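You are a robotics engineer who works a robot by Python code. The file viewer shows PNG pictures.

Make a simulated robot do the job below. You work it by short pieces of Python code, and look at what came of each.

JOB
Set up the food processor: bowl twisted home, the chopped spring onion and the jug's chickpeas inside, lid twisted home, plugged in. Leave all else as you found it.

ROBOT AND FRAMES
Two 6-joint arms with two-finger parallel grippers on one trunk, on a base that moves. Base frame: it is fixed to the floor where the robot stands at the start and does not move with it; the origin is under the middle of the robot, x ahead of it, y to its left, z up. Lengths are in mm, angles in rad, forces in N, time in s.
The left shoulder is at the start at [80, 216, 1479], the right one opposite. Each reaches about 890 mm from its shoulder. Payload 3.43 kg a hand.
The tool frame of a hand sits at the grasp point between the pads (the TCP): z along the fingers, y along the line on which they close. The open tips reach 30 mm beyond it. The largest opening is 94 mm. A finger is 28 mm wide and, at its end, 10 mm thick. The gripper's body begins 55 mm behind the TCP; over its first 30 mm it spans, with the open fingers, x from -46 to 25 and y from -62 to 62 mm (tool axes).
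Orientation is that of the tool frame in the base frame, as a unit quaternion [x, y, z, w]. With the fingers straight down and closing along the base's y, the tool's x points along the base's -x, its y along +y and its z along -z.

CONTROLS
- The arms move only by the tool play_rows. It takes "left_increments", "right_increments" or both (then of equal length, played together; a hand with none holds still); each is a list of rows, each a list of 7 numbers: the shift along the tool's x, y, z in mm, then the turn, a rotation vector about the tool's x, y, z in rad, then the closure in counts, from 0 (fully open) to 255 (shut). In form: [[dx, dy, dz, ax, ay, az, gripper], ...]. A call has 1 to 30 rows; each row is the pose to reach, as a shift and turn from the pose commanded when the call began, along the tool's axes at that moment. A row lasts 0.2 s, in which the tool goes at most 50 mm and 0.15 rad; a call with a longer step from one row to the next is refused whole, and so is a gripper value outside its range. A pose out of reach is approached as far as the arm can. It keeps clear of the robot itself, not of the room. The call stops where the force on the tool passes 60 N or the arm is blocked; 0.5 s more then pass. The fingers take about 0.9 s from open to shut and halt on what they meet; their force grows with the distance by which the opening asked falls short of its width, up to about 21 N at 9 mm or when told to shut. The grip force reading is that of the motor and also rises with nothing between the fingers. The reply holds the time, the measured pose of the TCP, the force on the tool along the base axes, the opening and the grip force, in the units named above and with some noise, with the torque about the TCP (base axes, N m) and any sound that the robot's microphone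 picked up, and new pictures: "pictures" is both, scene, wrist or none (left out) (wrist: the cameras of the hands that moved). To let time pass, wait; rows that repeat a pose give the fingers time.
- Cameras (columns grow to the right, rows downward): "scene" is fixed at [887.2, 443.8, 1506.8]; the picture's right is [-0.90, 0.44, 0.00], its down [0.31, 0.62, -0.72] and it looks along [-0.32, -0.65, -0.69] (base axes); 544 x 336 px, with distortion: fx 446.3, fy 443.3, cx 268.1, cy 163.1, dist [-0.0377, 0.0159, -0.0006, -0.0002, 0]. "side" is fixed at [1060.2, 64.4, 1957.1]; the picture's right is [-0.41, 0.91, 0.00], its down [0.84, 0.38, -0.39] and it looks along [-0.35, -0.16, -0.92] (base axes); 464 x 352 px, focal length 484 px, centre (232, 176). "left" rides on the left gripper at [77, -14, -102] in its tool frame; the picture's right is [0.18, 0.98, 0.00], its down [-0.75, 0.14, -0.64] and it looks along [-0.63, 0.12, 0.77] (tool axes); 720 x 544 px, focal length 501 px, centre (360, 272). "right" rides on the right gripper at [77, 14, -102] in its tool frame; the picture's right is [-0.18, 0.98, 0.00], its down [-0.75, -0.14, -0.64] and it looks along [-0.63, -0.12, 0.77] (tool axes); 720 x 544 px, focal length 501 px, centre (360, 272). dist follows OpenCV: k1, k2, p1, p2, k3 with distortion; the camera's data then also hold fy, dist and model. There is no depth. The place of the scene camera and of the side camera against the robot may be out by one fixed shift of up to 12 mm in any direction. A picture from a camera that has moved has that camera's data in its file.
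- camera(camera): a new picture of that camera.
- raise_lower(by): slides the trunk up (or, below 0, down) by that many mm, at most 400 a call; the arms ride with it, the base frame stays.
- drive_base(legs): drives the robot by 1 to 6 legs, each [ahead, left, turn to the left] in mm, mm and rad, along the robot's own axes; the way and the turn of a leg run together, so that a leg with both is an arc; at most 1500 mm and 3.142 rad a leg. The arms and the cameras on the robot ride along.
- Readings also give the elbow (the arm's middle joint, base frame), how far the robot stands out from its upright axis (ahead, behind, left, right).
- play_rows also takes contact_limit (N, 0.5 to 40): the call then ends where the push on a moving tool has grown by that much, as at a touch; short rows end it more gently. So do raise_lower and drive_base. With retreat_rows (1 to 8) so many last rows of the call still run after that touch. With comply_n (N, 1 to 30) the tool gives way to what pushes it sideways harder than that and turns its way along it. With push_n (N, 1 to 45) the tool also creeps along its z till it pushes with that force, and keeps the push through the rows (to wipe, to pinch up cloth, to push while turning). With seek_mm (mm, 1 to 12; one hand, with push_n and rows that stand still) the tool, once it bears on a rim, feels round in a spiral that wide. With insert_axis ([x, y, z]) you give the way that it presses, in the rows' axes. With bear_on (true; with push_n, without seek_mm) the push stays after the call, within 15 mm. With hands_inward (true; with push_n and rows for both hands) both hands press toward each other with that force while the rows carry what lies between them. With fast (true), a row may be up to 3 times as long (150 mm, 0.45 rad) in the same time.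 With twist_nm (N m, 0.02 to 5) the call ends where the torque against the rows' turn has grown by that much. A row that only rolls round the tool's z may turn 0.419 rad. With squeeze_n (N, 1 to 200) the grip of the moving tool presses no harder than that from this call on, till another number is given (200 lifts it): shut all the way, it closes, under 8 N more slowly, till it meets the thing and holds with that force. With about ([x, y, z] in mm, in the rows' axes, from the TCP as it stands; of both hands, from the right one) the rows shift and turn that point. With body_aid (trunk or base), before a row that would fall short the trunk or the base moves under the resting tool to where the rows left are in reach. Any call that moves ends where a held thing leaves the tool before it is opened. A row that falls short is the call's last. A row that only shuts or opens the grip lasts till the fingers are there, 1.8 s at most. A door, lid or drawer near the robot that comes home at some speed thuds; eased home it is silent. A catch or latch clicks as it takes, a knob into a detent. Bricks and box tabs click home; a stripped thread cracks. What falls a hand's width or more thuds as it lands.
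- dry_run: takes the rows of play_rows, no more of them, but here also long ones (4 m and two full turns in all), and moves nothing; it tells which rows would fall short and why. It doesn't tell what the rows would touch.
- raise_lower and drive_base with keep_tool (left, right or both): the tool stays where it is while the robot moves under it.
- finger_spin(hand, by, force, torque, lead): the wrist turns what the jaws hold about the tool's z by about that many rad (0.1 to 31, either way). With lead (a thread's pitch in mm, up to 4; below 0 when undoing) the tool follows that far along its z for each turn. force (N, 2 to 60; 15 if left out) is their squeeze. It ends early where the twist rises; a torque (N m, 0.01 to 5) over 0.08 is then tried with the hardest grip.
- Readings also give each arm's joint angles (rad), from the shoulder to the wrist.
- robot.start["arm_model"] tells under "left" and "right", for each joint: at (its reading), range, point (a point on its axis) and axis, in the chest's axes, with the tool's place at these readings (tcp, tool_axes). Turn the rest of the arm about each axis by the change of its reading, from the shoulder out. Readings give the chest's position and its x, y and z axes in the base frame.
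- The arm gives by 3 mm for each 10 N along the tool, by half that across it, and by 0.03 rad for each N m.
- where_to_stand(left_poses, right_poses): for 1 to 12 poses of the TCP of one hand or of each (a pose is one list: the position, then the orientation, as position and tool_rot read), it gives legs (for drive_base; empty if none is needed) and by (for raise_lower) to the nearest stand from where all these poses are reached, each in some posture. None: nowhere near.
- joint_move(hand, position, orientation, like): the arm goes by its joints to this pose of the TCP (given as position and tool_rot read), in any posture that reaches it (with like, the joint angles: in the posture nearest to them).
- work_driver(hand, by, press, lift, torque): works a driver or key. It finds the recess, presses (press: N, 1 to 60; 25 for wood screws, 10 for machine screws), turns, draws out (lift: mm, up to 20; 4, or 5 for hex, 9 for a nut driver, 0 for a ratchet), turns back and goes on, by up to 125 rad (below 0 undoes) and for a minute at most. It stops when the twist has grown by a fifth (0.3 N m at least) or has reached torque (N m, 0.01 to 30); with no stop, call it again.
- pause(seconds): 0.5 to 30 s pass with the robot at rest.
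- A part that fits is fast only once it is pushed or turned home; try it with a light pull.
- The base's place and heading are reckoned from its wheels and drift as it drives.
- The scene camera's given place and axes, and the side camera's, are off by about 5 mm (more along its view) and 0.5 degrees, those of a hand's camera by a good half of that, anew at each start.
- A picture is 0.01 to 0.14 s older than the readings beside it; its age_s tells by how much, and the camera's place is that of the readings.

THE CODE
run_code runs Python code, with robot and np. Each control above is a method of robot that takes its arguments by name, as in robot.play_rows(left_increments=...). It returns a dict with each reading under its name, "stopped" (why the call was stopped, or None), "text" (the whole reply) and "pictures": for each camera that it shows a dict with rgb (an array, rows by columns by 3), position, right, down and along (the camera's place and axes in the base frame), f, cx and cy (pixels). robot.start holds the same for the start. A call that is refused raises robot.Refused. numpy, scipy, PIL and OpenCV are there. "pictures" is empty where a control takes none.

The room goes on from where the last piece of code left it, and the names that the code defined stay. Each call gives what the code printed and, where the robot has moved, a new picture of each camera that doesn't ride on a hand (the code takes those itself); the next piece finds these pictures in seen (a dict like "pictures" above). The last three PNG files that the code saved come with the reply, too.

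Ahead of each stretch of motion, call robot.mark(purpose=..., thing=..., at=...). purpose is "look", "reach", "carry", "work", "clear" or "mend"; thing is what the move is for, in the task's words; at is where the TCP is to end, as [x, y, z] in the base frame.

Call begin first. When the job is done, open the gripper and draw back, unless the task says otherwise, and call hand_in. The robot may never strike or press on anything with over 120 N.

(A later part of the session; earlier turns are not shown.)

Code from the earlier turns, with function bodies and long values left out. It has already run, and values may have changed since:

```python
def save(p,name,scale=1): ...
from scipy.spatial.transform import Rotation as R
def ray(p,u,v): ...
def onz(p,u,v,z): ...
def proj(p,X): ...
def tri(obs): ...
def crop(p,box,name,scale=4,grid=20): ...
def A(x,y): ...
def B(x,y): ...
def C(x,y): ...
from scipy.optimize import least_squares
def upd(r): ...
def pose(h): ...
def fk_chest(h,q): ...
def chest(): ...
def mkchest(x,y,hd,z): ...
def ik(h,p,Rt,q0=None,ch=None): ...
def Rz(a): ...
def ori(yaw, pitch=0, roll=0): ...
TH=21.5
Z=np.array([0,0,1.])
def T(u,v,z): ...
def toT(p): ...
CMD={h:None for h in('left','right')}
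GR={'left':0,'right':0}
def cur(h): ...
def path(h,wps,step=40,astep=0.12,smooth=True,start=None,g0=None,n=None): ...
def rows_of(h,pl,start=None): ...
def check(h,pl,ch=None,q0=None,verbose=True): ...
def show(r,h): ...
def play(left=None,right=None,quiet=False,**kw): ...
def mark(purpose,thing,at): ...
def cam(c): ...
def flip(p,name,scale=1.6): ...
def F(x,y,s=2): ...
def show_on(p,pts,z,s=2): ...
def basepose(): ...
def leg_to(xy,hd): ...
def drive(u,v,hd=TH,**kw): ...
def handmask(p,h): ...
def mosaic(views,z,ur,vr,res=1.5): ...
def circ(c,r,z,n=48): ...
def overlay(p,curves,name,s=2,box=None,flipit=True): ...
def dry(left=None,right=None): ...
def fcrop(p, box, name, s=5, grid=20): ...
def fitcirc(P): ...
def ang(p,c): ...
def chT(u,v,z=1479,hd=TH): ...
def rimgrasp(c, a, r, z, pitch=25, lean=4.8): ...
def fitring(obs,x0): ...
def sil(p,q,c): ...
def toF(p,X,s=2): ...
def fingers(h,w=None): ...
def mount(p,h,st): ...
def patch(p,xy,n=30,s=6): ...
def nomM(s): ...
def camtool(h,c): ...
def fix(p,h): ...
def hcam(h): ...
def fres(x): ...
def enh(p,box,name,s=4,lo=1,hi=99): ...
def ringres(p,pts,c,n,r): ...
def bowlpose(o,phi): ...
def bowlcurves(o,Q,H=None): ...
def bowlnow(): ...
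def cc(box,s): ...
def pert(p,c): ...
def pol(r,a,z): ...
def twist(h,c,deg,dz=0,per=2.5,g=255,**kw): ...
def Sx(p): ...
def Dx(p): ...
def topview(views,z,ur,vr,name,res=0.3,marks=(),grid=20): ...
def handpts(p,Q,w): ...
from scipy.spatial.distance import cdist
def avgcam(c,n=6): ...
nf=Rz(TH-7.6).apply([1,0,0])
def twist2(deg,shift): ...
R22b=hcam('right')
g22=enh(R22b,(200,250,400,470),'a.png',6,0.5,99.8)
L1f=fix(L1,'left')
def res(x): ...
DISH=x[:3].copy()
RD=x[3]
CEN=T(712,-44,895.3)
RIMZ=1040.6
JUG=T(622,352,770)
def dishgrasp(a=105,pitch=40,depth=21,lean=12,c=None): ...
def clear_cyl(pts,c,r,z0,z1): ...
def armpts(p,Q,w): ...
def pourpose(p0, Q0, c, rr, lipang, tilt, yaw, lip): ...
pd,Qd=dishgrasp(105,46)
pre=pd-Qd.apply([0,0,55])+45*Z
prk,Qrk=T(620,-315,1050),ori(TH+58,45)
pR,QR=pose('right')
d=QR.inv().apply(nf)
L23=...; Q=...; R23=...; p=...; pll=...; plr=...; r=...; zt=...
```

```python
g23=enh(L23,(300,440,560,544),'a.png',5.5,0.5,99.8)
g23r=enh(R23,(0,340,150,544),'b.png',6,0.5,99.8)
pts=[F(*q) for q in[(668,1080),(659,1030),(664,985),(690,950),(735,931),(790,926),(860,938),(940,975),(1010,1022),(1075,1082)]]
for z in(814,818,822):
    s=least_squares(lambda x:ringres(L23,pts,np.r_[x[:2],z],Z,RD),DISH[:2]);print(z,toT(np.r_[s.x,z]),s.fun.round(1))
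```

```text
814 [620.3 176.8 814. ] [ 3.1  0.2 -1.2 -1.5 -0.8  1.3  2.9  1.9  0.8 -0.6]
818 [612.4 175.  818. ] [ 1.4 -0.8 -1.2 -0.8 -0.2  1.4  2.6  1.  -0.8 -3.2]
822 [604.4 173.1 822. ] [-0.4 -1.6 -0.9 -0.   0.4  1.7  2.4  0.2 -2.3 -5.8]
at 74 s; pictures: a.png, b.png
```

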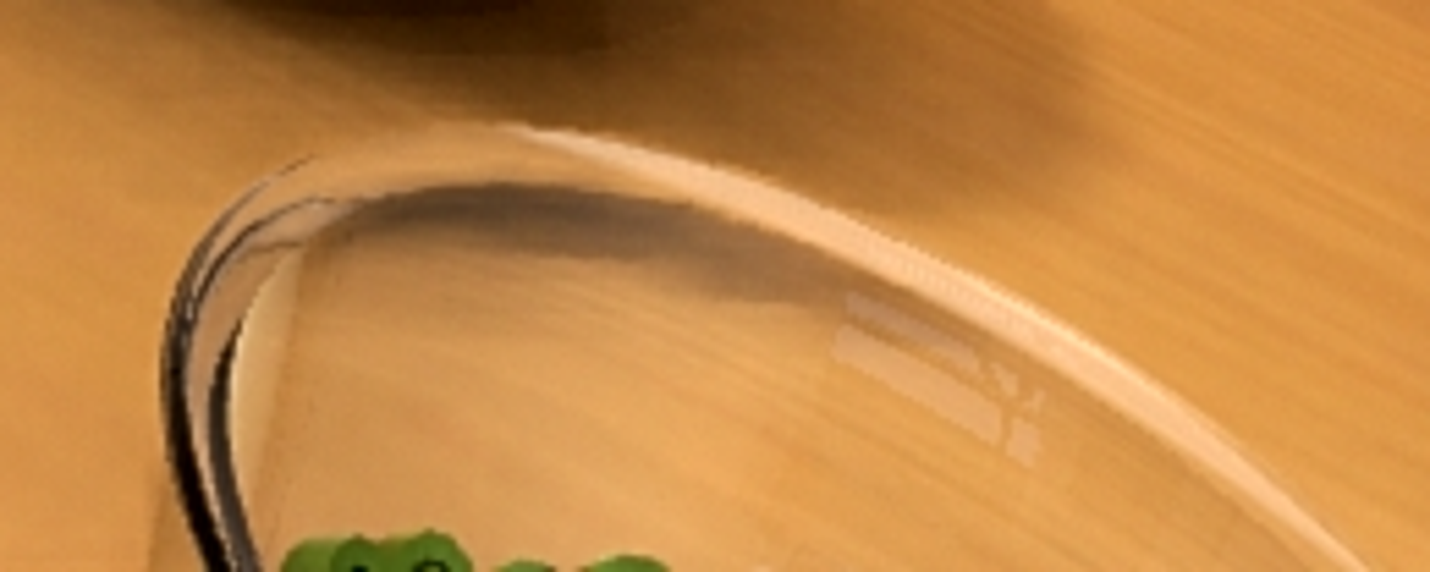

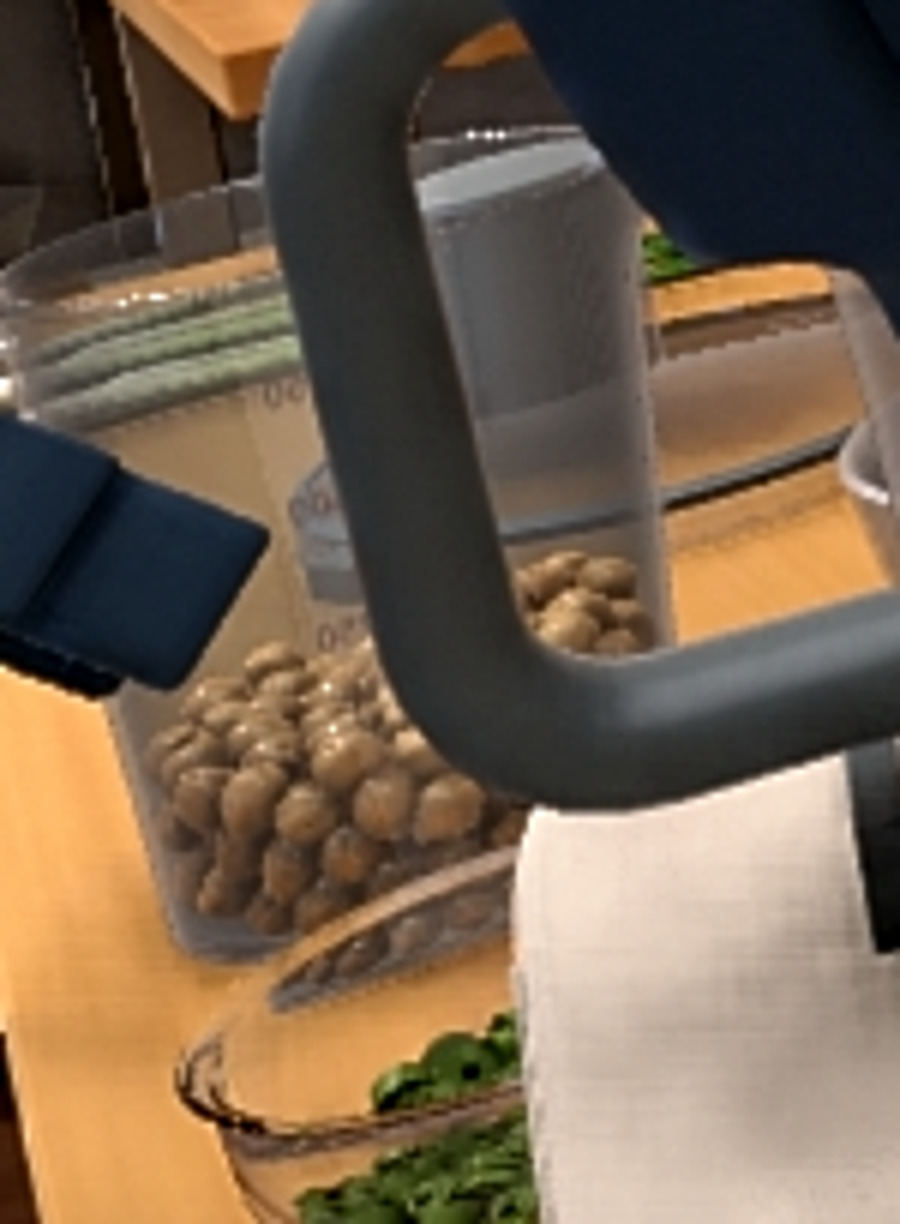

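```python
DISH=T(609,174.5,818.7)
pd,Qd=dishgrasp(105,46,21)
wall=Rz(TH+105).apply([np.sin(np.radians(10)),0,np.cos(np.radians(10))])
pl=path('left',[(pd+30*wall,Qd,188),(pd,Qd,196)],step=20)+[(pd,Qd,255)]
check('left',pl);r=dry(left=pl)
mark('reach','chopped spring onion',pd)
r=play(left=pl)
L24=hcam('left');overlay(L24,[circ(DISH,RD,DISH[2],100)],'a.png',2)
```

```text
left n 7 ik worst 0.0 jump 0.1 end [-0.17 -0.32  0.    1.41 -0.54 -0.32  0.96] min [-0.17 -0.49  0.    1.41 -0.54 -0.48  0.56] max [-0.11 -0.32  0.    1.77 -0.19 -0.32  0.96]
DRY: every row is in reach
left t 76.0 stop: None | pos [466.5 414.4 827.5] T [585.9 214.6 827.5] z [ 0.663  0.308 -0.683] y [-0.579  0.789 -0.205] F [0.9, -0.2, 0.0] M [-0.01, 0.02, 0.02] w 9.5 g 20.6 q [-0.162, -0.328, 0.0, 1.422, -0.501, -0.323, 0.911]
   left joints allow a turn about the tool's z of [3.84, -2.094]
  text: ["left joints allow a turn about the tool's z of: [3.84, -2.094]"]
at 76 s; pictures: scene, side, a.png
```

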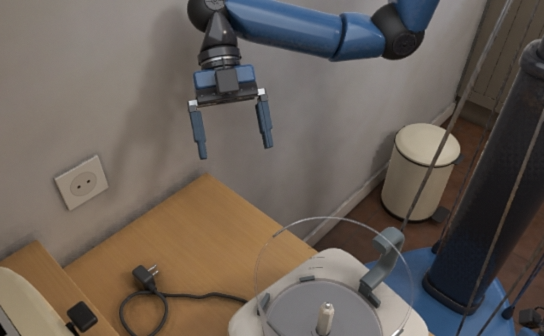

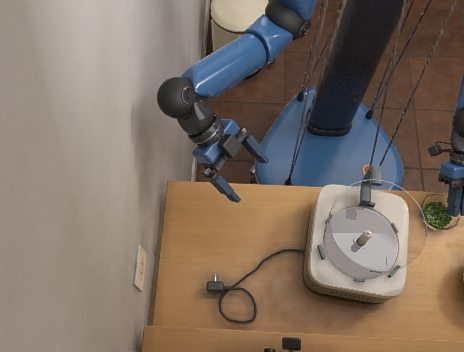

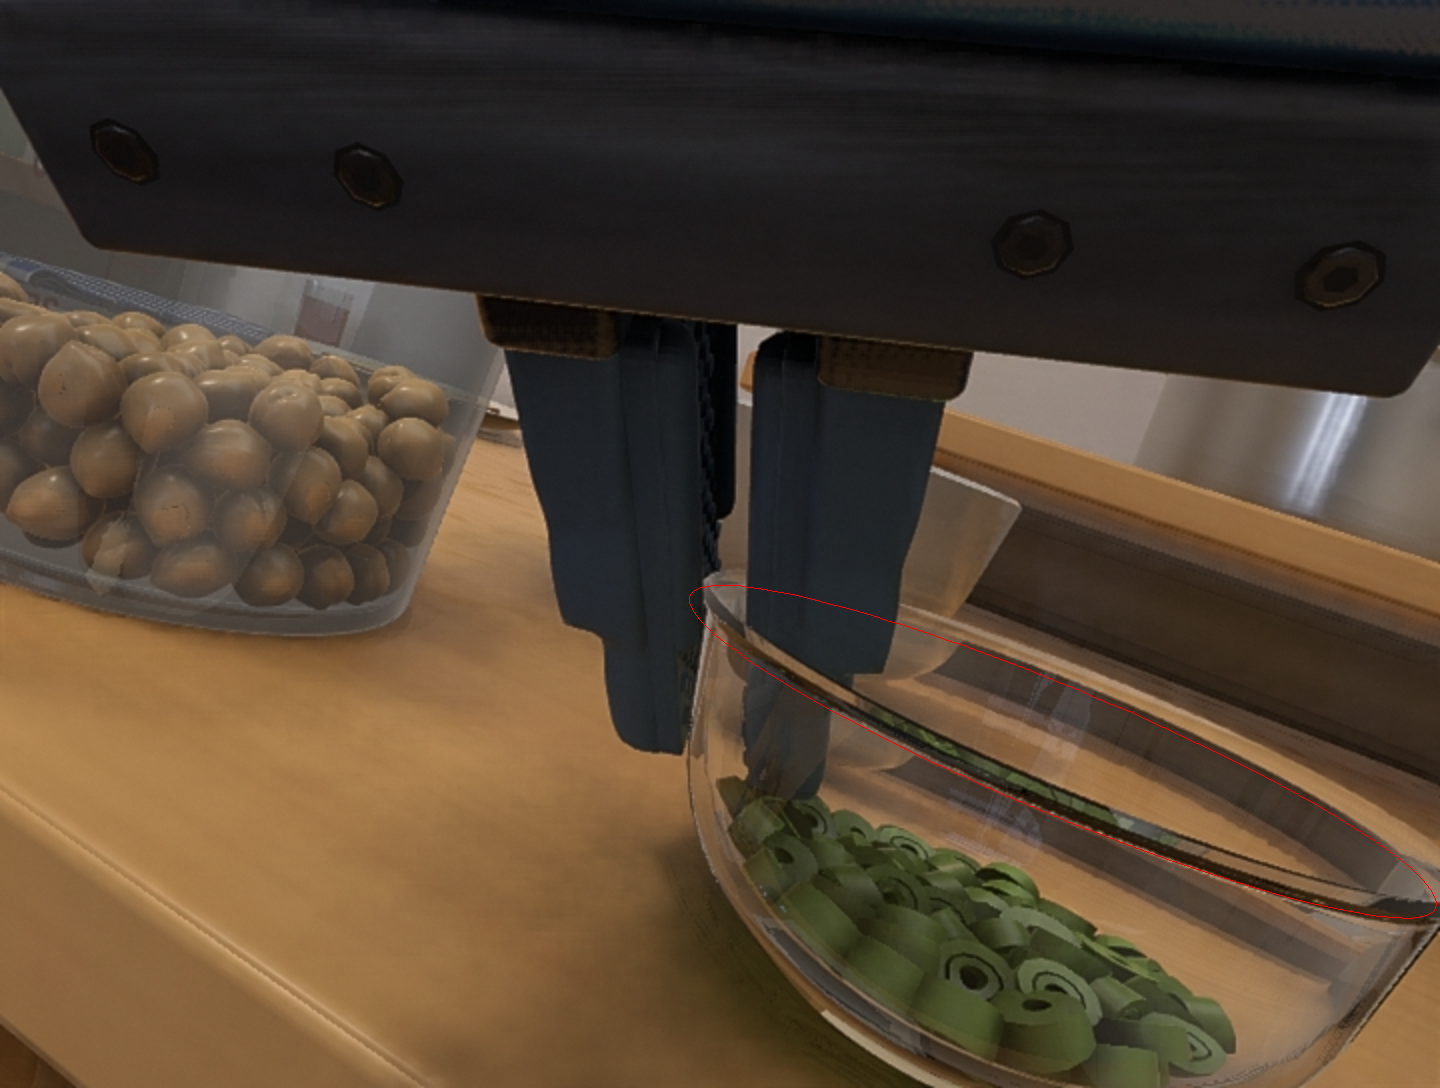

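```python
LA,YAW=295,-50
dv=Rz(TH+LA+YAW).apply([1,0,0])
def opose(tilt):
    h=np.interp(tilt,[0,30,60,90,110,132],[66,48,28,16,22,42])
    off=np.interp(tilt,[0,60,100,132],[-42,-42,-40,-30])
    p,Q,M,l0=pourpose(pd,Qd,DISH,RD,LA,tilt,YAW,np.r_[CEN[:2],RIMZ+h]+off*dv)
    return p,Q
def dishpts(p,Q):
    pts=np.vstack([circ(DISH,r_,z,16) for r_,z in((49,819),(45,803),(35,783),(17,771))])
    return p+(Q*Qd.inv()).apply(pts-pd)
p0,Q0=opose(12)
wps=[(pd+60*Z,Qd,255),(pd+T(5,-10,190),Rz(-15)*Qd,255),(p0+T(-25,70,5),Rz(-40)*Qd,255),(p0,Q0,255)]
pl=path('left',wps,step=30,astep=0.1)
w,q=check('left',pl);r=dry(left=pl)
print([round(clear_cyl(np.r_[dishpts(p,Q),armpts(p,Q,8)],CEN,95,770,RIMZ)) for p,Q,g in pl])
pour=[(*opose(t),255) for t in np.r_[np.arange(18,60,7.5),np.arange(60,132.1,4.5)]]
check('left',pour,q0=q)
print([round(clear_cyl(np.r_[dishpts(p,Q),armpts(p,Q,8)],CEN,95,770,RIMZ)) for p,Q,g in pour])
print(min(cdist(armpts(p,Q,8),armpts(*pose('right'),94)).min() for p,Q,g in pour),min(clear_cyl(armpts(p,Q,8),T(592,-26,0),30,895,1025) for p,Q,g in pour))
if 'every row' in r['text']:
    mark('carry','chopped spring onion',p0)
    r=play(left=pl)
    L25=hcam('left');R25=hcam('right');p,Q=pose('left');cv=[p+(Q*Qd.inv()).apply(circ(DISH,RD,DISH[2],60)-pd),circ(CEN,93.4,RIMZ,100)]
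    overlay(L25,cv,'a.png',1.5);overlay(R25,cv,'b.png',1.5)
```

```text
left n 18 ik worst 0.0 jump 0.18 end [-0.2   0.2   0.    1.88  0.29 -1.37 -0.37] min [-0.2  -0.47  0.    1.47 -0.49 -1.39 -0.37] max [-0.    0.2   0.    2.15  0.43 -0.36  0.91]
DRY: every row is in reach
[98, 98, 97, 96, 94, 91, 87, 77, 63, 49, 41, 38, 37, 43, 39, 27, 21, 19]
left n 23 ik worst 0.0 jump 0.15 end [-1.    0.32  0.    1.14 -1.86 -1.38 -0.31] min [-1.    0.18  0.    1.14 -1.86 -1.38 -0.42] max [-0.24  0.32  0.    1.95  0.18 -1.3  -0.31]
[20, 21, 24, 23, 23, 23, 22, 23, 23, 22, 21, 19, 17, 17, 18, 19, 21, 22, 26, 30, 31, 26, 21]
101.15432369580573 52.36668784231822
left t 80.4 stop: None | pos [ 682.2  351.  1129.6] T [ 763.4   76.5 1129.6] z [ 0.672 -0.164 -0.722] y [ 0.234  0.972 -0.002] F [-0.2, -0.7, -0.7] M [0.01, 0.0, -0.02] w 9.2 g 21.0 q [-0.201, 0.192, 0.0, 1.894, 0.291, -1.374, -0.368]
   left joints allow a turn about the tool's z of [2.618, -3.316]
  text: ["left joints allow a turn about the tool's z of: [2.618, -3.316]"]
at 80 s; pictures: scene, side, a.png, b.png
```

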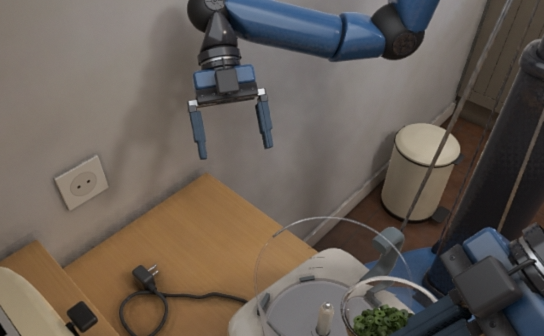

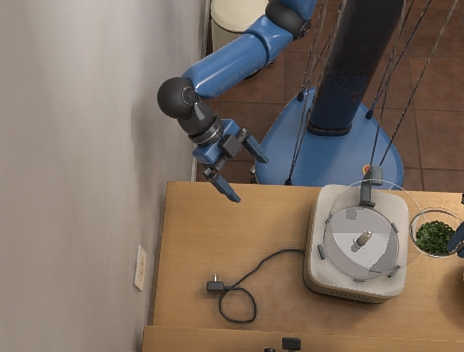

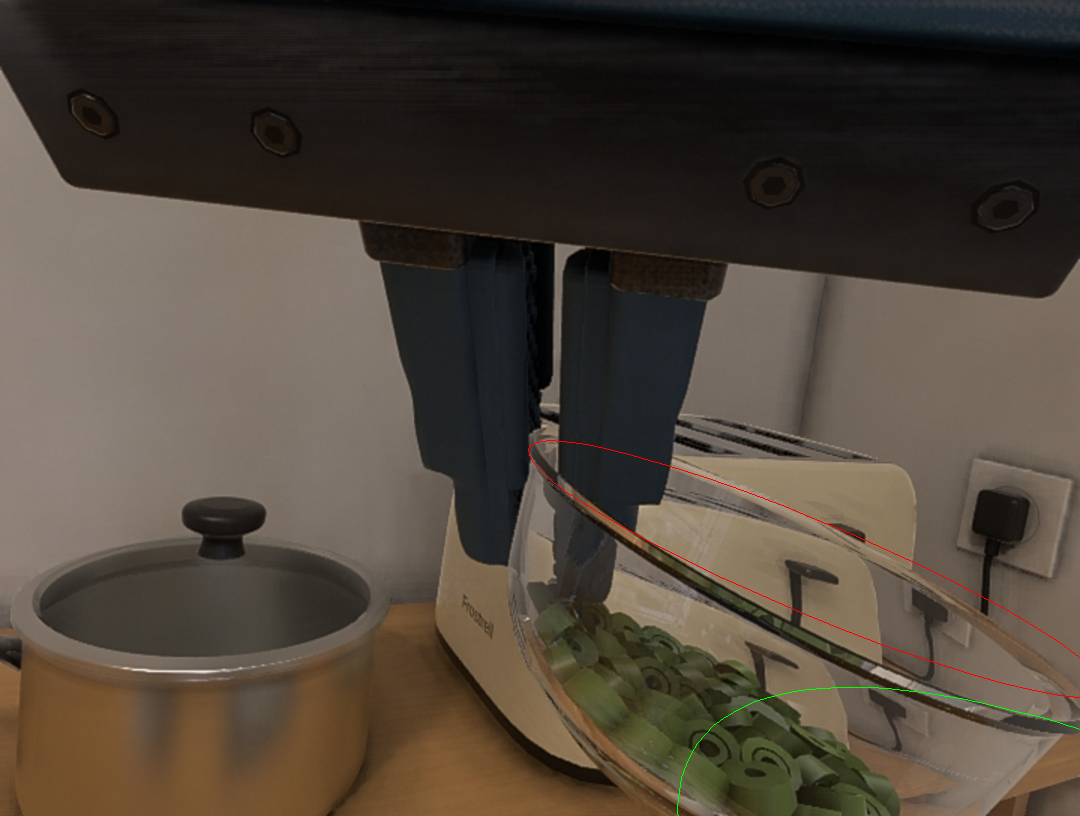

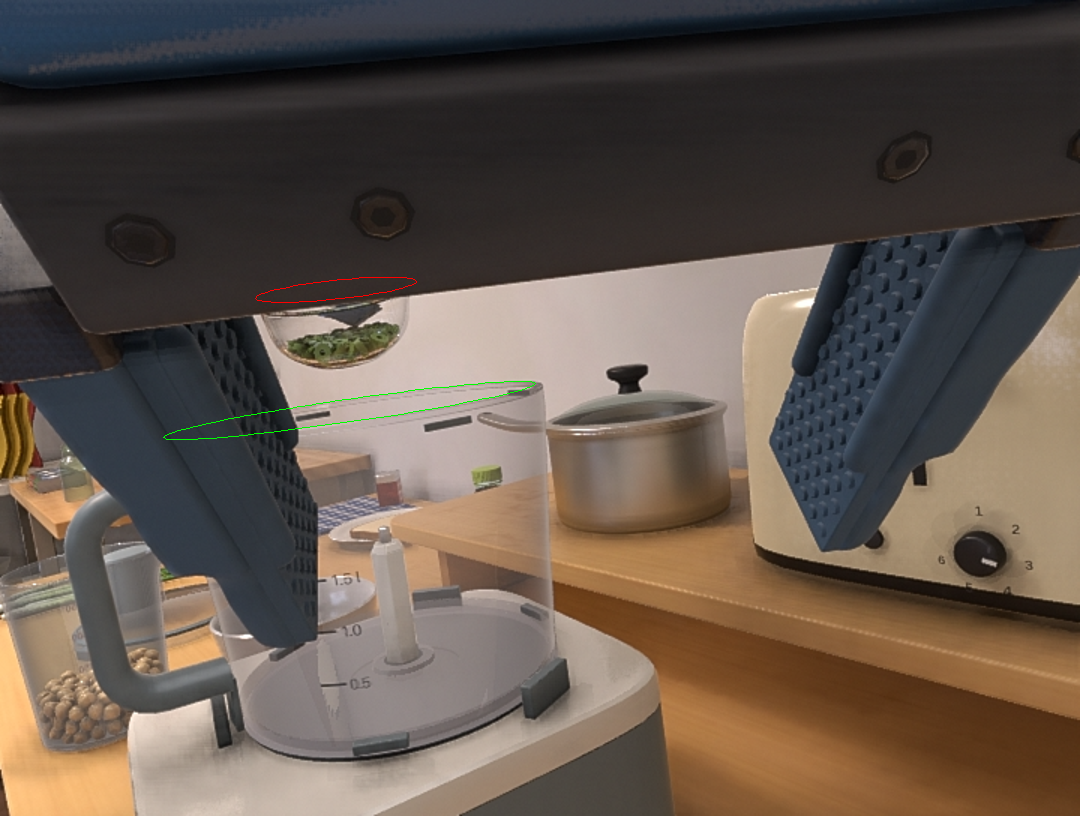

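```python
r=dry(left=pour)
if 'every row' in r['text']:
    mark('work','chopped spring onion',pour[-1][0])
    r=play(left=pour+[pour[-1]]*2)
    L26=hcam('left');R26=hcam('right');flip(L26,'a.png',1.5);flip(R26,'b.png',2)
```

```text
DRY: left hand would fall short: row 23 (row 23: the arm would meet the robot's body; short by 9.0 mm and 0.105 rad; no clear posture reaches the last pose from here; it does with the base -71.0 mm ahead and -71.0 to the left; it does with the tool turned by [0.175, -0.157, -0.122] rad about the base axes; with body_aid the robot looks for a place from which the rows are in reach)
at 80 s; pictures: scene, side
```

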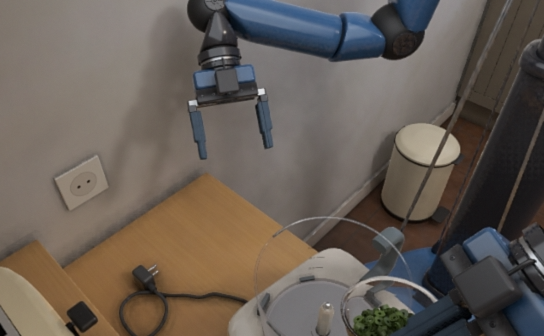

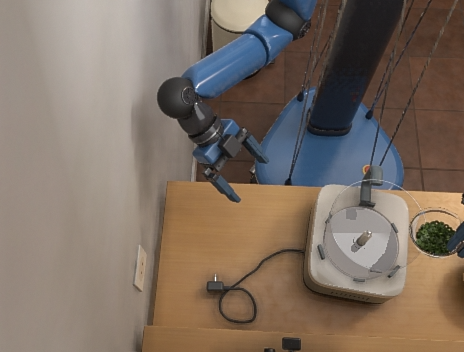

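```python
def opose(tilt):
    h=np.interp(tilt,[0,30,60,90,110,132],[66,48,29,17,22,42])
    off=np.interp(tilt,[0,60,100,132],[-42,-40,-38,-30])
    yaw=np.interp(tilt,[12,100],[-50,-39]);dv=Rz(TH+LA+yaw).apply([1,0,0])
    p,Q,M,l0=pourpose(pd,Qd,DISH,RD,LA,tilt,yaw,np.r_[CEN[:2],RIMZ+h]+off*dv)
    return p,Q
pour=[(*opose(t),255) for t in np.r_[np.arange(18,60,7.5),np.arange(60,132.1,4.5)]]
check('left',pour)
print([round(clear_cyl(np.r_[dishpts(p,Q),armpts(p,Q,8)],CEN,95,770,RIMZ)) for p,Q,g in pour])
r=dry(left=pour)
if 'every row' in r['text']:
    mark('work','chopped spring onion',pour[-1][0])
    r=play(left=pour+[pour[-1]]*2)
    L26=hcam('left');R26=hcam('right');flip(L26,'a.png',1.5);flip(R26,'b.png',2)
```

```text
left n 23 ik worst 0.0 jump 0.16 end [-1.    0.48  0.    0.88 -1.83 -1.59 -0.27] min [-1.    0.18  0.    0.88 -1.83 -1.59 -0.36] max [-0.25  0.48  0.    1.97  0.17 -1.37 -0.26]
[20, 21, 24, 23, 23, 23, 23, 24, 24, 23, 22, 20, 18, 18, 19, 20, 21, 22, 26, 30, 31, 26, 21]
DRY: left hand would fall short: row 22, 23 (row 22: the arm would meet the robot's body; short by 6.0 mm and 0.07 rad; no clear posture reaches the last pose from here; it does with the base -71.0 mm ahead and -71.0 to the left; it does with the tool turned by [0.105, 0.0, -0.244] rad about the base axes; with body_aid the robot looks for a place from which the rows are in reach)
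at 80 s; pictures: scene, side
```

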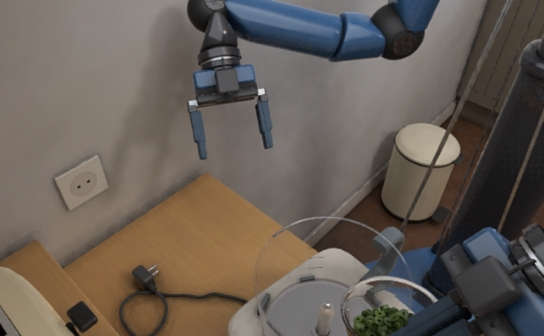

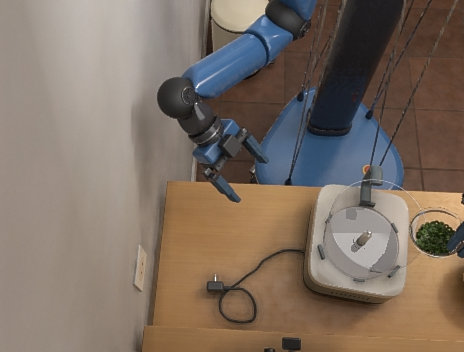

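```python
def opose(tilt):
    h=np.interp(tilt,[0,30,60,90,110,132],[66,48,29,17,22,42])
    off=np.interp(tilt,[0,60,100,132],[-42,-40,-38,-30])
    yaw=np.interp(tilt,[12,100],[-50,-64]);dv=Rz(TH+LA+yaw).apply([1,0,0])
    p,Q,M,l0=pourpose(pd,Qd,DISH,RD,LA,tilt,yaw,np.r_[CEN[:2],RIMZ+h]+off*dv)
    return p,Q
pour=[(*opose(t),255) for t in np.r_[np.arange(18,60,7.5),np.arange(60,132.1,4.5)]]
check('left',pour)
print([round(clear_cyl(np.r_[dishpts(p,Q),armpts(p,Q,8)],CEN,95,770,RIMZ)) for p,Q,g in pour],min(clear_cyl(armpts(p,Q,8),T(592,-26,0),30,895,1025) for p,Q,g in pour))
r=dry(left=pour)
if 'every row' in r['text']:
    mark('work','chopped spring onion',pour[-1][0])
    r=play(left=pour+[pour[-1]]*2)
    L26=hcam('left');R26=hcam('right');flip(L26,'a.png',1.5);flip(R26,'b.png',2)
```

```text
left n 23 ik worst 0.0 jump 0.13 end [-0.97  0.15  0.    1.37 -1.89 -1.1  -0.29] min [-0.97  0.11  0.    1.37 -1.89 -1.37 -0.56] max [-0.24  0.2   0.    1.94  0.2  -1.04 -0.29]
[20, 21, 24, 23, 23, 23, 23, 24, 24, 23, 22, 20, 18, 18, 19, 20, 21, 22, 26, 30, 31, 26, 21] 35.51706766021417
DRY: every row is in reach
left t 85.6 stop: None | pos [ 661.7  179.1 1148.2] T [ 681.3  -75.9 1148.2] z [0.862 0.439 0.253] y [ 0.014 -0.52   0.854] F [-0.2, -0.7, -1.4] M [-0.05, 0.02, 0.02] w 9.0 g 21.0 q [-0.97, 0.136, 0.0, 1.391, -1.885, -1.091, -0.302]
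   left_mean force [-0.8, -0.23, -1.34]
   right_mean force [0.15, 0.21, -0.13]
   left joints allow a turn about the tool's z of [2.618, -3.316]
  text: ['left_mean force: [-0.8, -0.23, -1.34]', 'right_mean force: [0.15, 0.21, -0.13]', "left joints allow a turn about the tool's z of: [2.618, -3.316]"]
at 86 s; pictures: scene, side, a.png, b.png
```

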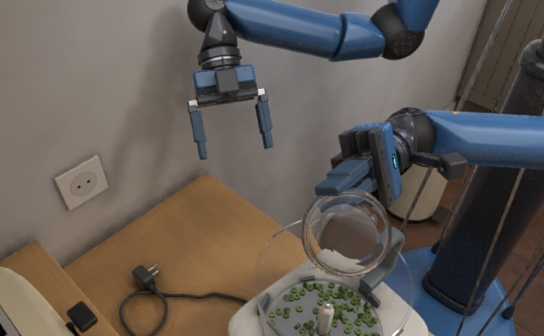

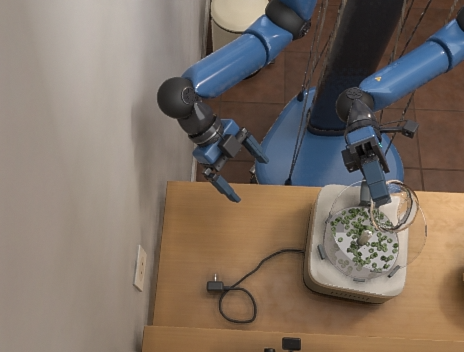

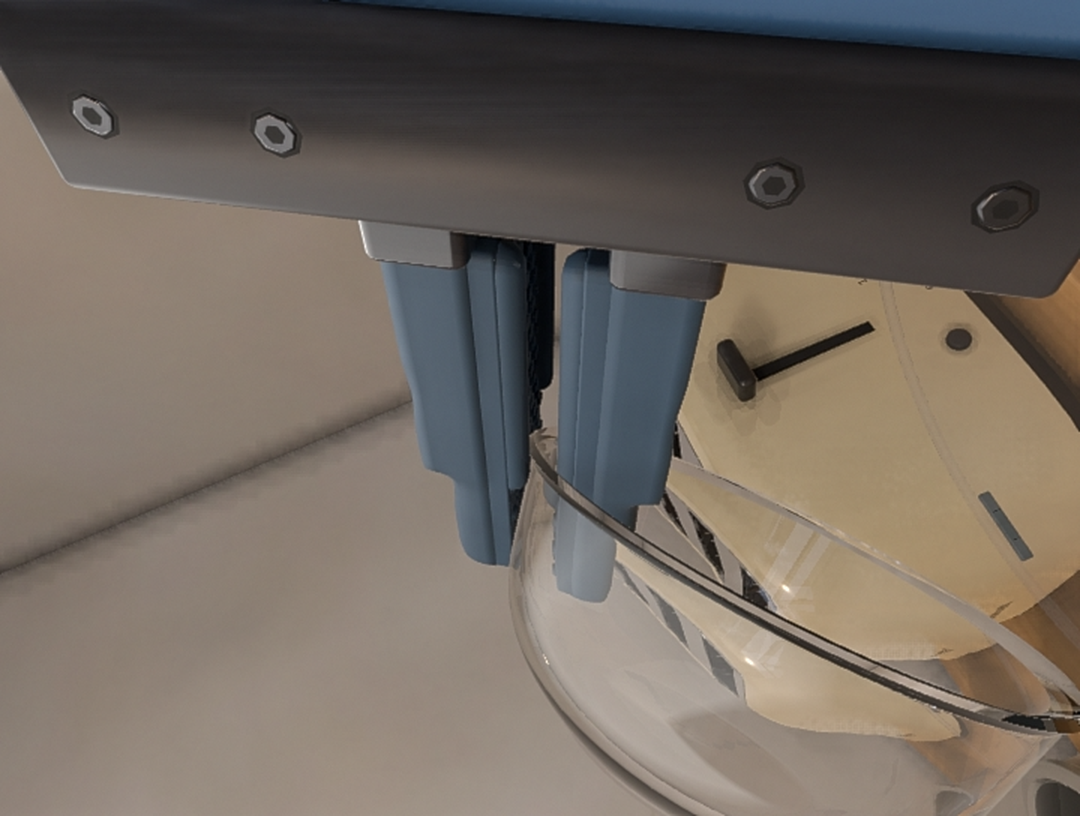

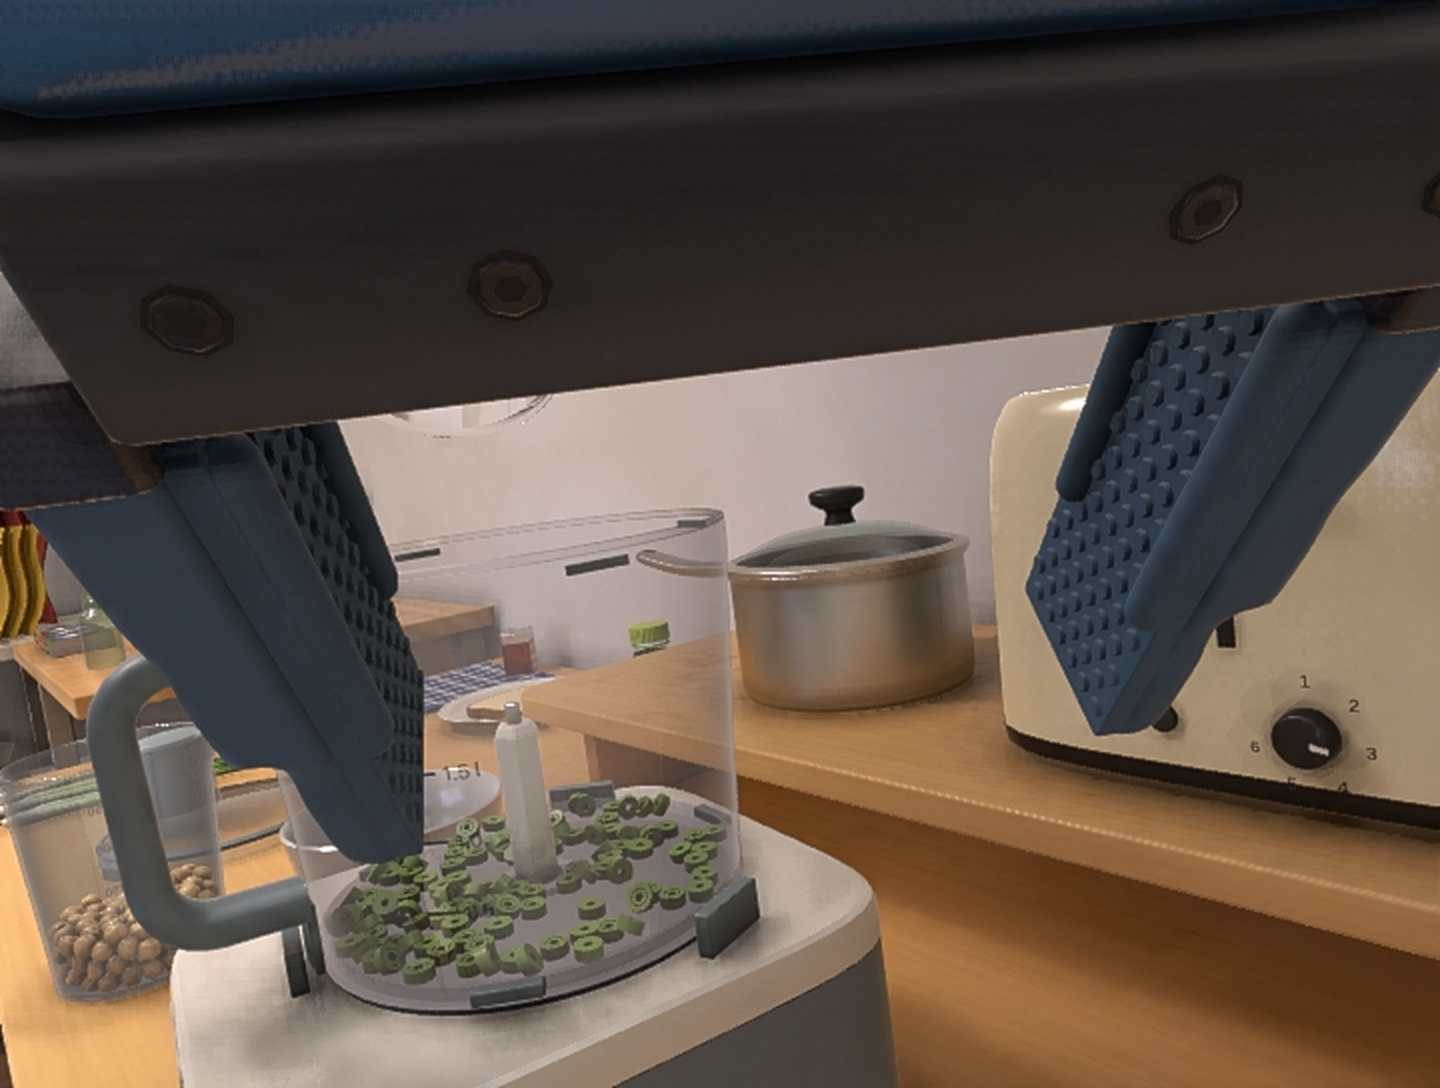

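```python
pa,Qa=opose(95);pb_,Qb_=opose(50)
wps=[(pa+T(-5,15,22),Qa,255),(pb_+T(-30,55,15),Rz(10)*Qb_,255),(pd+T(25,-25,235),Rz(-22)*Qd,255),(pd+90*Z,Qd,255),(pd+14*Z,Qd,255)]
pl=path('left',wps,step=40,astep=0.135)
check('left',pl);r=dry(left=pl)
print([round(clear_cyl(np.r_[dishpts(p,Q),armpts(p,Q,8)],CEN,95,770,RIMZ)) for p,Q,g in pl])
if 'every row' in r['text']:
    mark('carry','onion dish',pd)
    r=play(left=pl)
    r=play(left=[(pd+z*Z,Qd,255) for z in(10,7,4,2,0,-2)],contact_limit=3)
    L27=hcam('left');overlay(L27,[circ(DISH,RD,DISH[2],100)],'a.png',1.5)
```

```text
left n 26 ik worst 0.0 jump 0.24 end [-0.17 -0.34  0.    1.48 -0.48 -0.36  0.9 ] min [-0.96 -0.45  0.    1.41 -1.83 -1.4  -0.56] max [-0.03  0.14  0.    2.24  0.21 -0.36  0.9 ]
DRY: every row is in reach
[26, 36, 37, 37, 38, 39, 38, 38, 37, 38, 40, 41, 36, 30, 27, 30, 38, 48, 60, 70, 79, 88, 94, 98, 98, 98]
left t 91.1 stop: None | pos [464.  415.4 841.4] T [584.  216.4 841.4] z [ 0.666  0.307 -0.68 ] y [-0.575  0.792 -0.204] F [-0.4, 0.3, -1.4] M [0.08, 0.03, -0.01] w 9.0 g 20.7 q [-0.164, -0.353, 0.0, 1.489, -0.463, -0.36, 0.866]
   left joints allow a turn about the tool's z of [3.84, -2.094]
  text: ["left joints allow a turn about the tool's z of: [3.84, -2.094]"]
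left t 92.7 stop: stopped in row 5 (left hand): the force on the tool changed by as much as was asked; the commanded pose now lies on the row's line, as far along as the tool got | pos [466.  415.1 832.1] T [585.7 215.4 832.1] z [ 0.663  0.31  -0.681] y [-0.577  0.792 -0.2  ] F [-0.4, -0.3, -0.8] M [0.07, 0.04, 0.01] w 9.0 g 21.2 q [-0.162, -0.339, 0.0, 1.447, -0.497, -0.335, 0.901]
   left joints allow a turn about the tool's z of [3.84, -2.094]
   stopped in row 5 (left hand) the force on the tool changed by as much as was asked; the commanded pose now lies on the row's line, as far along as the tool got
  text: ["left joints allow a turn about the tool's z of: [3.84, -2.094]"]
at 93 s; pictures: scene, side, a.png
```

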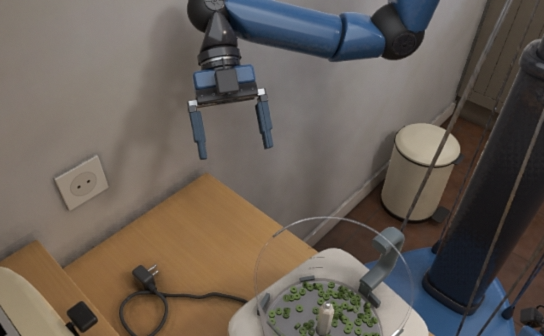

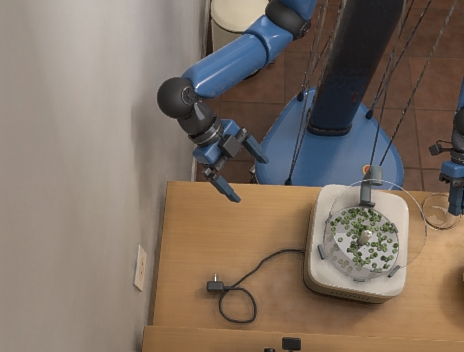

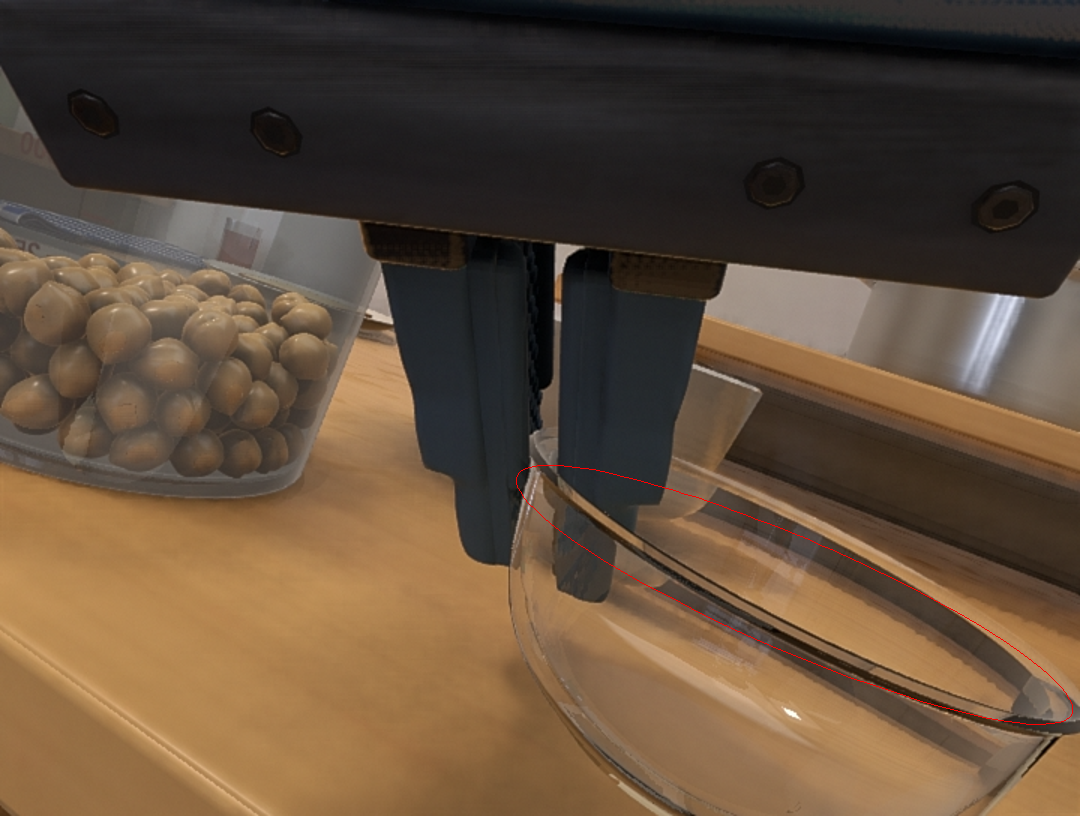

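```python
botL23=[F(*q) for q in[(0,905),(60,938),(140,957),(220,961),(300,950),(360,930),(400,895)]]
rimL1=[F(*q) for q in[(51,600),(68,545),(120,499),(185,467),(64,647),(110,678),(180,694),(260,688),(325,670)]]
botL1=[F(*q) for q in[(255,900),(310,913),(380,897),(440,855),(468,800)]]
rimR22=[g22(*q) for q in[(420,185),(470,160),(600,128),(710,110)]]
def silres(p,pts,c,zb,zr,rb,rr):
    out=[]
    for q in pts:
        o,d=ray(p,*q);zs=np.linspace(zb,zr,30);ts=np.linspace(50,900,3000);X=o+ts[:,None]*d
        f=np.linalg.norm(X[:,:2]-c[:2],axis=1)-(rb+(rr-rb)*(X[:,2]-zb)/(zr-zb));i=f.argmin();out.append(f[i]/ts[i]*500)
    return out
def res(x):
    c=np.r_[x[:2],0];zr,rr,rb=x[2:5];Lx=pert(L1f,np.r_[0,0,0,x[5:7],0]);zb=771
    out=ringres(L23,botL23,c+zb*Z,Z,rb-1)+ringres(Lx,rimL1,c+zr*Z,Z,rr+1.5)+ringres(Lx,botL1,c+zb*Z,Z,rb-1)+ringres(R22b,rimR22,c+zr*Z,Z,rr+1.5)
    out+=silres(L23,[F(510,625),F(450,780),F(60,250),F(25,420)],c,zb,zr,rb,rr)+silres(R22b,[g22(450,280),g22(520,630),g22(575,880)],c,zb,zr,rb,rr)+silres(R23,[g23r(640,230),g23r(672,620),g23r(160,880),g23r(20,400)],c,zb,zr,rb,rr)
    return np.array(out+list(x[5:7]/4))
s=least_squares(res,np.r_[JUG[:2],925,57,48,0,0],loss='soft_l1',diff_step=1e-3);x=s.x;print(toT(x[:3]),x[3:5].round(1),toT(np.r_[x[5:7],0]),s.fun.round(1))
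JUG=np.r_[x[:2],771];JZ,JR,JRB=x[2:5];L1g=pert(L1f,np.r_[0,0,0,x[5:7],0])
gj=enh(L1f,(0,310,160,510),'a.png',6.5,0.5,99.8)
for n,a,b in(('handle end',(328,815),(193,985)),('handle mid',(283,600),(143,905)),('handle knee',(250,330),(88,820)),('handle root',(440,243),(165,715))):
    X,e=tri([(R22b,*g22(*a)),(L1g,*F(*b))]);print(n,toT(X),e,ang(X,JUG))
```

```text
[623.3 351.7 922.7] [61.8 47.6] [0.8 8.3 0. ] [-1.4 -2.8 -4.1 -4.7 -4.1  0.4  8.  -0.9  0.7 -0.3 -1.5 -0.4 -1.1 -0.3  0.2  1.1  6.   1.9 -1.3 -1.5 -0.1  1.4  0.4  0.6  0.3 -0.1  4.5 -0.7  2.3  3.2  6.   7.2 -4.2 -3.6  5.2  3.5 -0.6  2. ]
handle end [524.3 356.8 807.7] [2.1, 2.1] (177.1, 99.1)
handle mid [525.2 360.7 850.2] [5.7, 5.7] (174.7, 98.6)
handle knee [524.9 356.9 901.3] [4.1, 4.1] (176.9, 98.5)
handle root [559.7 351.3 910.7] [1.2, 1.2] (-179.6, 63.6)
at 93 s; pictures: a.png
```

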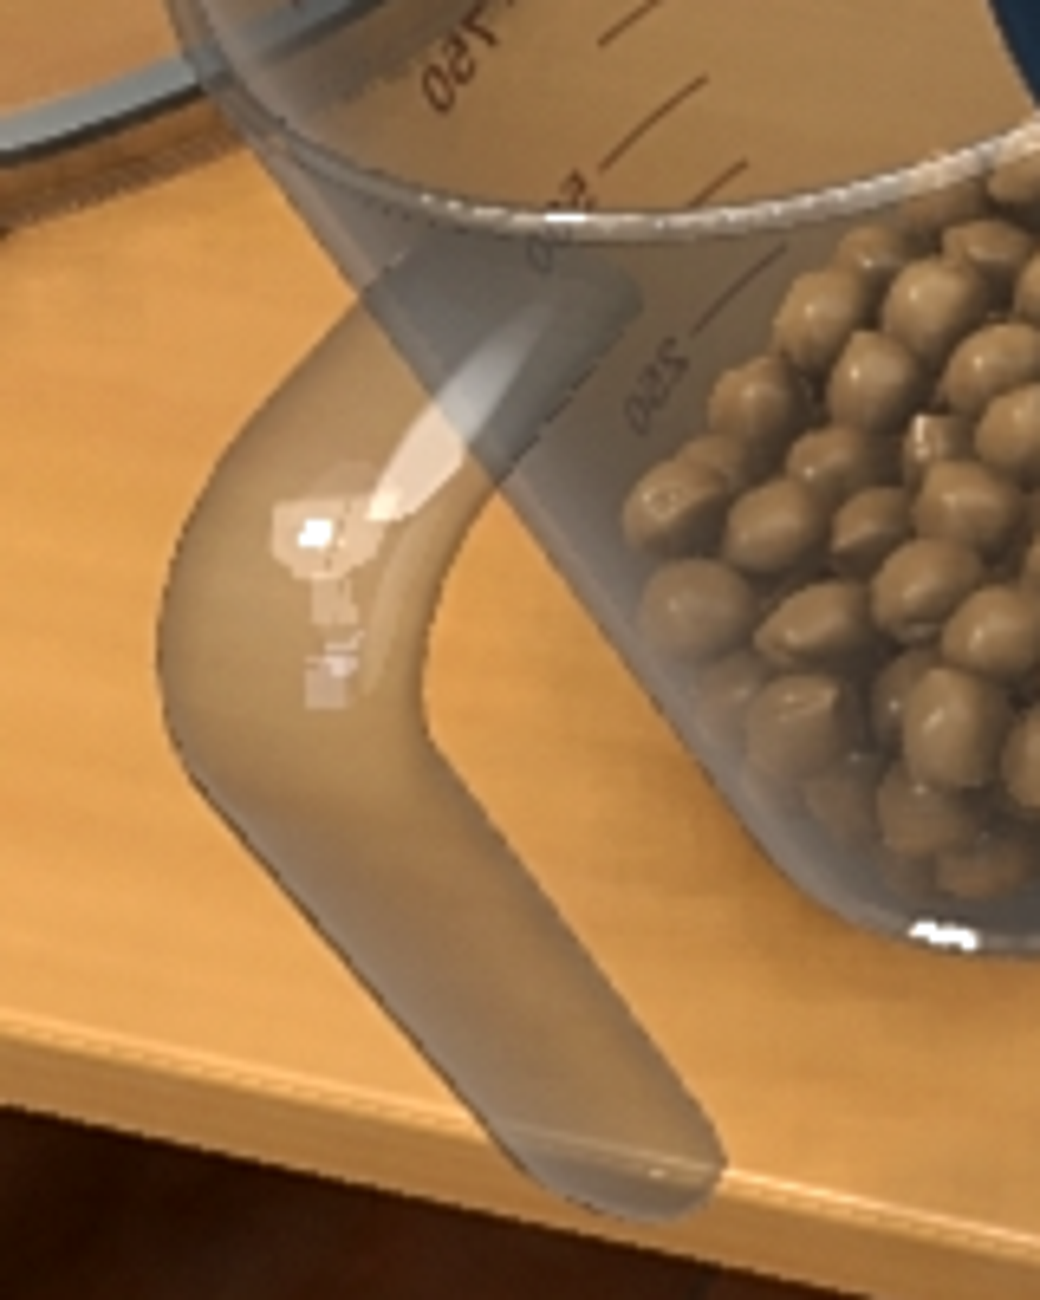

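```python
JUG=T(623,350,771);HA=177
def juggrasp(pitch=78,r=95,z=902):
    return np.r_[JUG[:2],z]+Rz(TH+HA).apply([r,0,0]),ori(TH+HA-180,pitch)
pj,Qj=juggrasp()
prej=pj-Qj.apply([0,0,65])
CMD['left']=None
p,Q=pose('left')
pl=[(p,Q,190)]+path('left',[(p+38*wall,Q,185),(T(495,270,905),ori(TH+8,62),120),(prej,Qj,85)],g0=190,step=35)
w,q=check('left',pl);r=dry(left=pl)
print([round(clear_cyl(armpts(p,Q,60),JUG,62,770,925)) for p,Q,g in pl],[round(clear_cyl(armpts(p,Q,60),T(524,355,0),13,800,917)) for p,Q,g in pl])
w,q=check('left',path('left',[(pj,Qj,85)],start=(prej,Qj)),q0=q)
JRIM=np.r_[JUG[:2],JZ]
def jpose(tilt,yaw0=-25,la=HA+90+8):
    h=np.interp(tilt,[0,30,60,80,95,120],[170,135,70,26,12,14])
    off=np.interp(tilt,[0,60,85,120],[-70,-48,-42,-32])
    dv=Rz(TH+la+yaw0).apply([1,0,0])
    p,Q,M,l0=pourpose(pj,Qj,JRIM,JR,la,tilt,yaw0,np.r_[CEN[:2],RIMZ+h]+off*dv)
    return p,Q
def jugpts(p,Q):
    pts=np.vstack([circ(JUG,JRB+(JR+1-JRB)*t,771+(JZ-771)*t,24) for t in np.linspace(0,1,9)]+[[T(524,355,z) for z in(803,830,860)]])
    return p+(Q*Qj.inv()).apply(pts-pj)
for yaw0 in(-15,-30,-45):
    q1=q.copy()
    print(yaw0)
    for t in(30,45,60,75,90,105,120):
        p,Q=jpose(t,yaw0);q1,e=ik('left',p,Q,q1 if t>30 else np.array([0,-0.3,0,2,0.5,-0.5,0]));print('  ',t,toT(p),q1.round(2),round(e,1),round(clear_cyl(np.r_[jugpts(p,Q),armpts(p,Q,24)],CEN,95,770,RIMZ)),round(clear_cyl(np.r_[jugpts(p,Q),armpts(p,Q,24)],T(592,-26,0),30,895,1025)))
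```

```text
left n 10 ik worst 0.0 jump 0.58 end [ 1.49 -0.43  0.    1.44 -1.74  1.44  1.03] min [-0.17 -0.64  0.    1.44 -1.74 -0.39  0.77] max [ 1.49 -0.33  0.    1.69 -0.41  1.44  1.19]
DRY: left hand would fall short: row 6, 7, 8, 9, 10 (row 6: the arm can't take that pose from this posture; short by 8.0 mm and 0.017 rad; the last pose is in reach with the trunk moved by -800.0 mm; with body_aid the robot looks for a place from which the rows are in reach)
[30, 28, 23, 19, 26, 37, 45, 53, 60, 64] [64, 62, 55, 45, 42, 29, 7, 4, 12, 15]
left n 4 ik worst 0.0 jump 0.16 end [ 1.05 -0.37  0.    1.35 -1.49  1.07  1.02] min [ 1.05 -0.42  0.    1.35 -1.7   1.07  1.02] max [ 1.41 -0.37  0.    1.43 -1.49  1.38  1.03]
-15
   30 [ 642.7  104.6 1195.2] [-0.46 -0.35  0.    2.35 -0.39 -0.72 -0.17] 0.0 49 147
   45 [ 640.4   91.7 1181.5] [-0.57 -0.34  0.    2.29 -0.65 -0.76 -0.19] 0.0 52 132
   60 [ 637.3   74.2 1165.2] [-0.69 -0.31  0.    2.2  -0.89 -0.82 -0.21] 0.0 44 112
   75 [ 633.9   54.9 1144.7] [-0.8  -0.28  0.    2.09 -1.11 -0.89 -0.25] 0.0 27 78
   90 [ 630.    32.7 1132.3] [-0.89 -0.23  0.    1.98 -1.28 -0.97 -0.34] 0.0 16 54
   105 [ 625.8    8.7 1131.3] [-0.97 -0.18  0.    1.89 -1.4  -1.05 -0.5 ] 0.0 12 45
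   120 [ 621.5  -15.4 1130. ] [-1.03 -0.12  0.    1.79 -1.5  -1.1  -0.66] 0.0 13 40
-30
   30 [ 683.5  117.5 1195.2] [-0.13 -0.24  0.    2.26  0.46 -0.77 -0.96] 0.0 49 166
   45 [ 678.   105.6 1181.5] [-0.24 -0.27  0.    2.24  0.25 -0.66 -1.04] 0.0 52 152
   60 [ 670.5   89.5 1165.2] [-0.36 -0.3   0.    2.19 -0.06 -0.55 -1.02] 0.0 44 124
   75 [ 662.2   71.7 1144.7] [-0.49 -0.32  0.    2.12 -0.48 -0.47 -0.86] 0.0 27 90
   90 [ 652.6   51.3 1132.3] [-0.62 -0.31  0.    2.04 -0.92 -0.48 -0.68] 0.0 16 66
   105 [ 642.3   29.2 1131.3] [-0.73 -0.29  0.    1.99 -1.22 -0.57 -0.65] 0.0 12 54
   120 [ 632.    7. 1130.] [-0.83 -0.27  0.    1.92 -1.43 -0.65 -0.7 ] 0.0 13 47
-45
   30 [ 726.3  119.4 1195.2] [ 0.03 -0.05  0.    2.08  0.89 -1.02 -1.34] 0.0 49 183
   45 [ 717.9  109.3 1181.5] [-0.03 -0.11  0.    2.09  0.81 -0.9  -1.56] 0.0 52 166
   60 [ 706.4   95.7 1165.2] [-0.11 -0.17  0.    2.08  0.73 -0.74 -1.77] 0.0 44 140
   75 [ 693.8   80.7 1144.7] [-0.21 -0.23  0.    2.05  0.66 -0.54 -1.99] 0.0 27 110
   90 [ 679.3   63.4 1132.3] [-0.31 -0.27  0.    2.01  0.54 -0.35 -2.13] 0.0 16 88
   105 [ 663.6   44.7 1131.3] [-0.43 -0.3   0.    2.    0.19 -0.2  -2.05] 0.0 12 77
   120 [ 647.9   26.  1130. ] [-0.53 -0.32  0.    1.96 -0.74 -0.12 -1.37] 0.0 13 68
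at 93 s; pictures: scene, side
```

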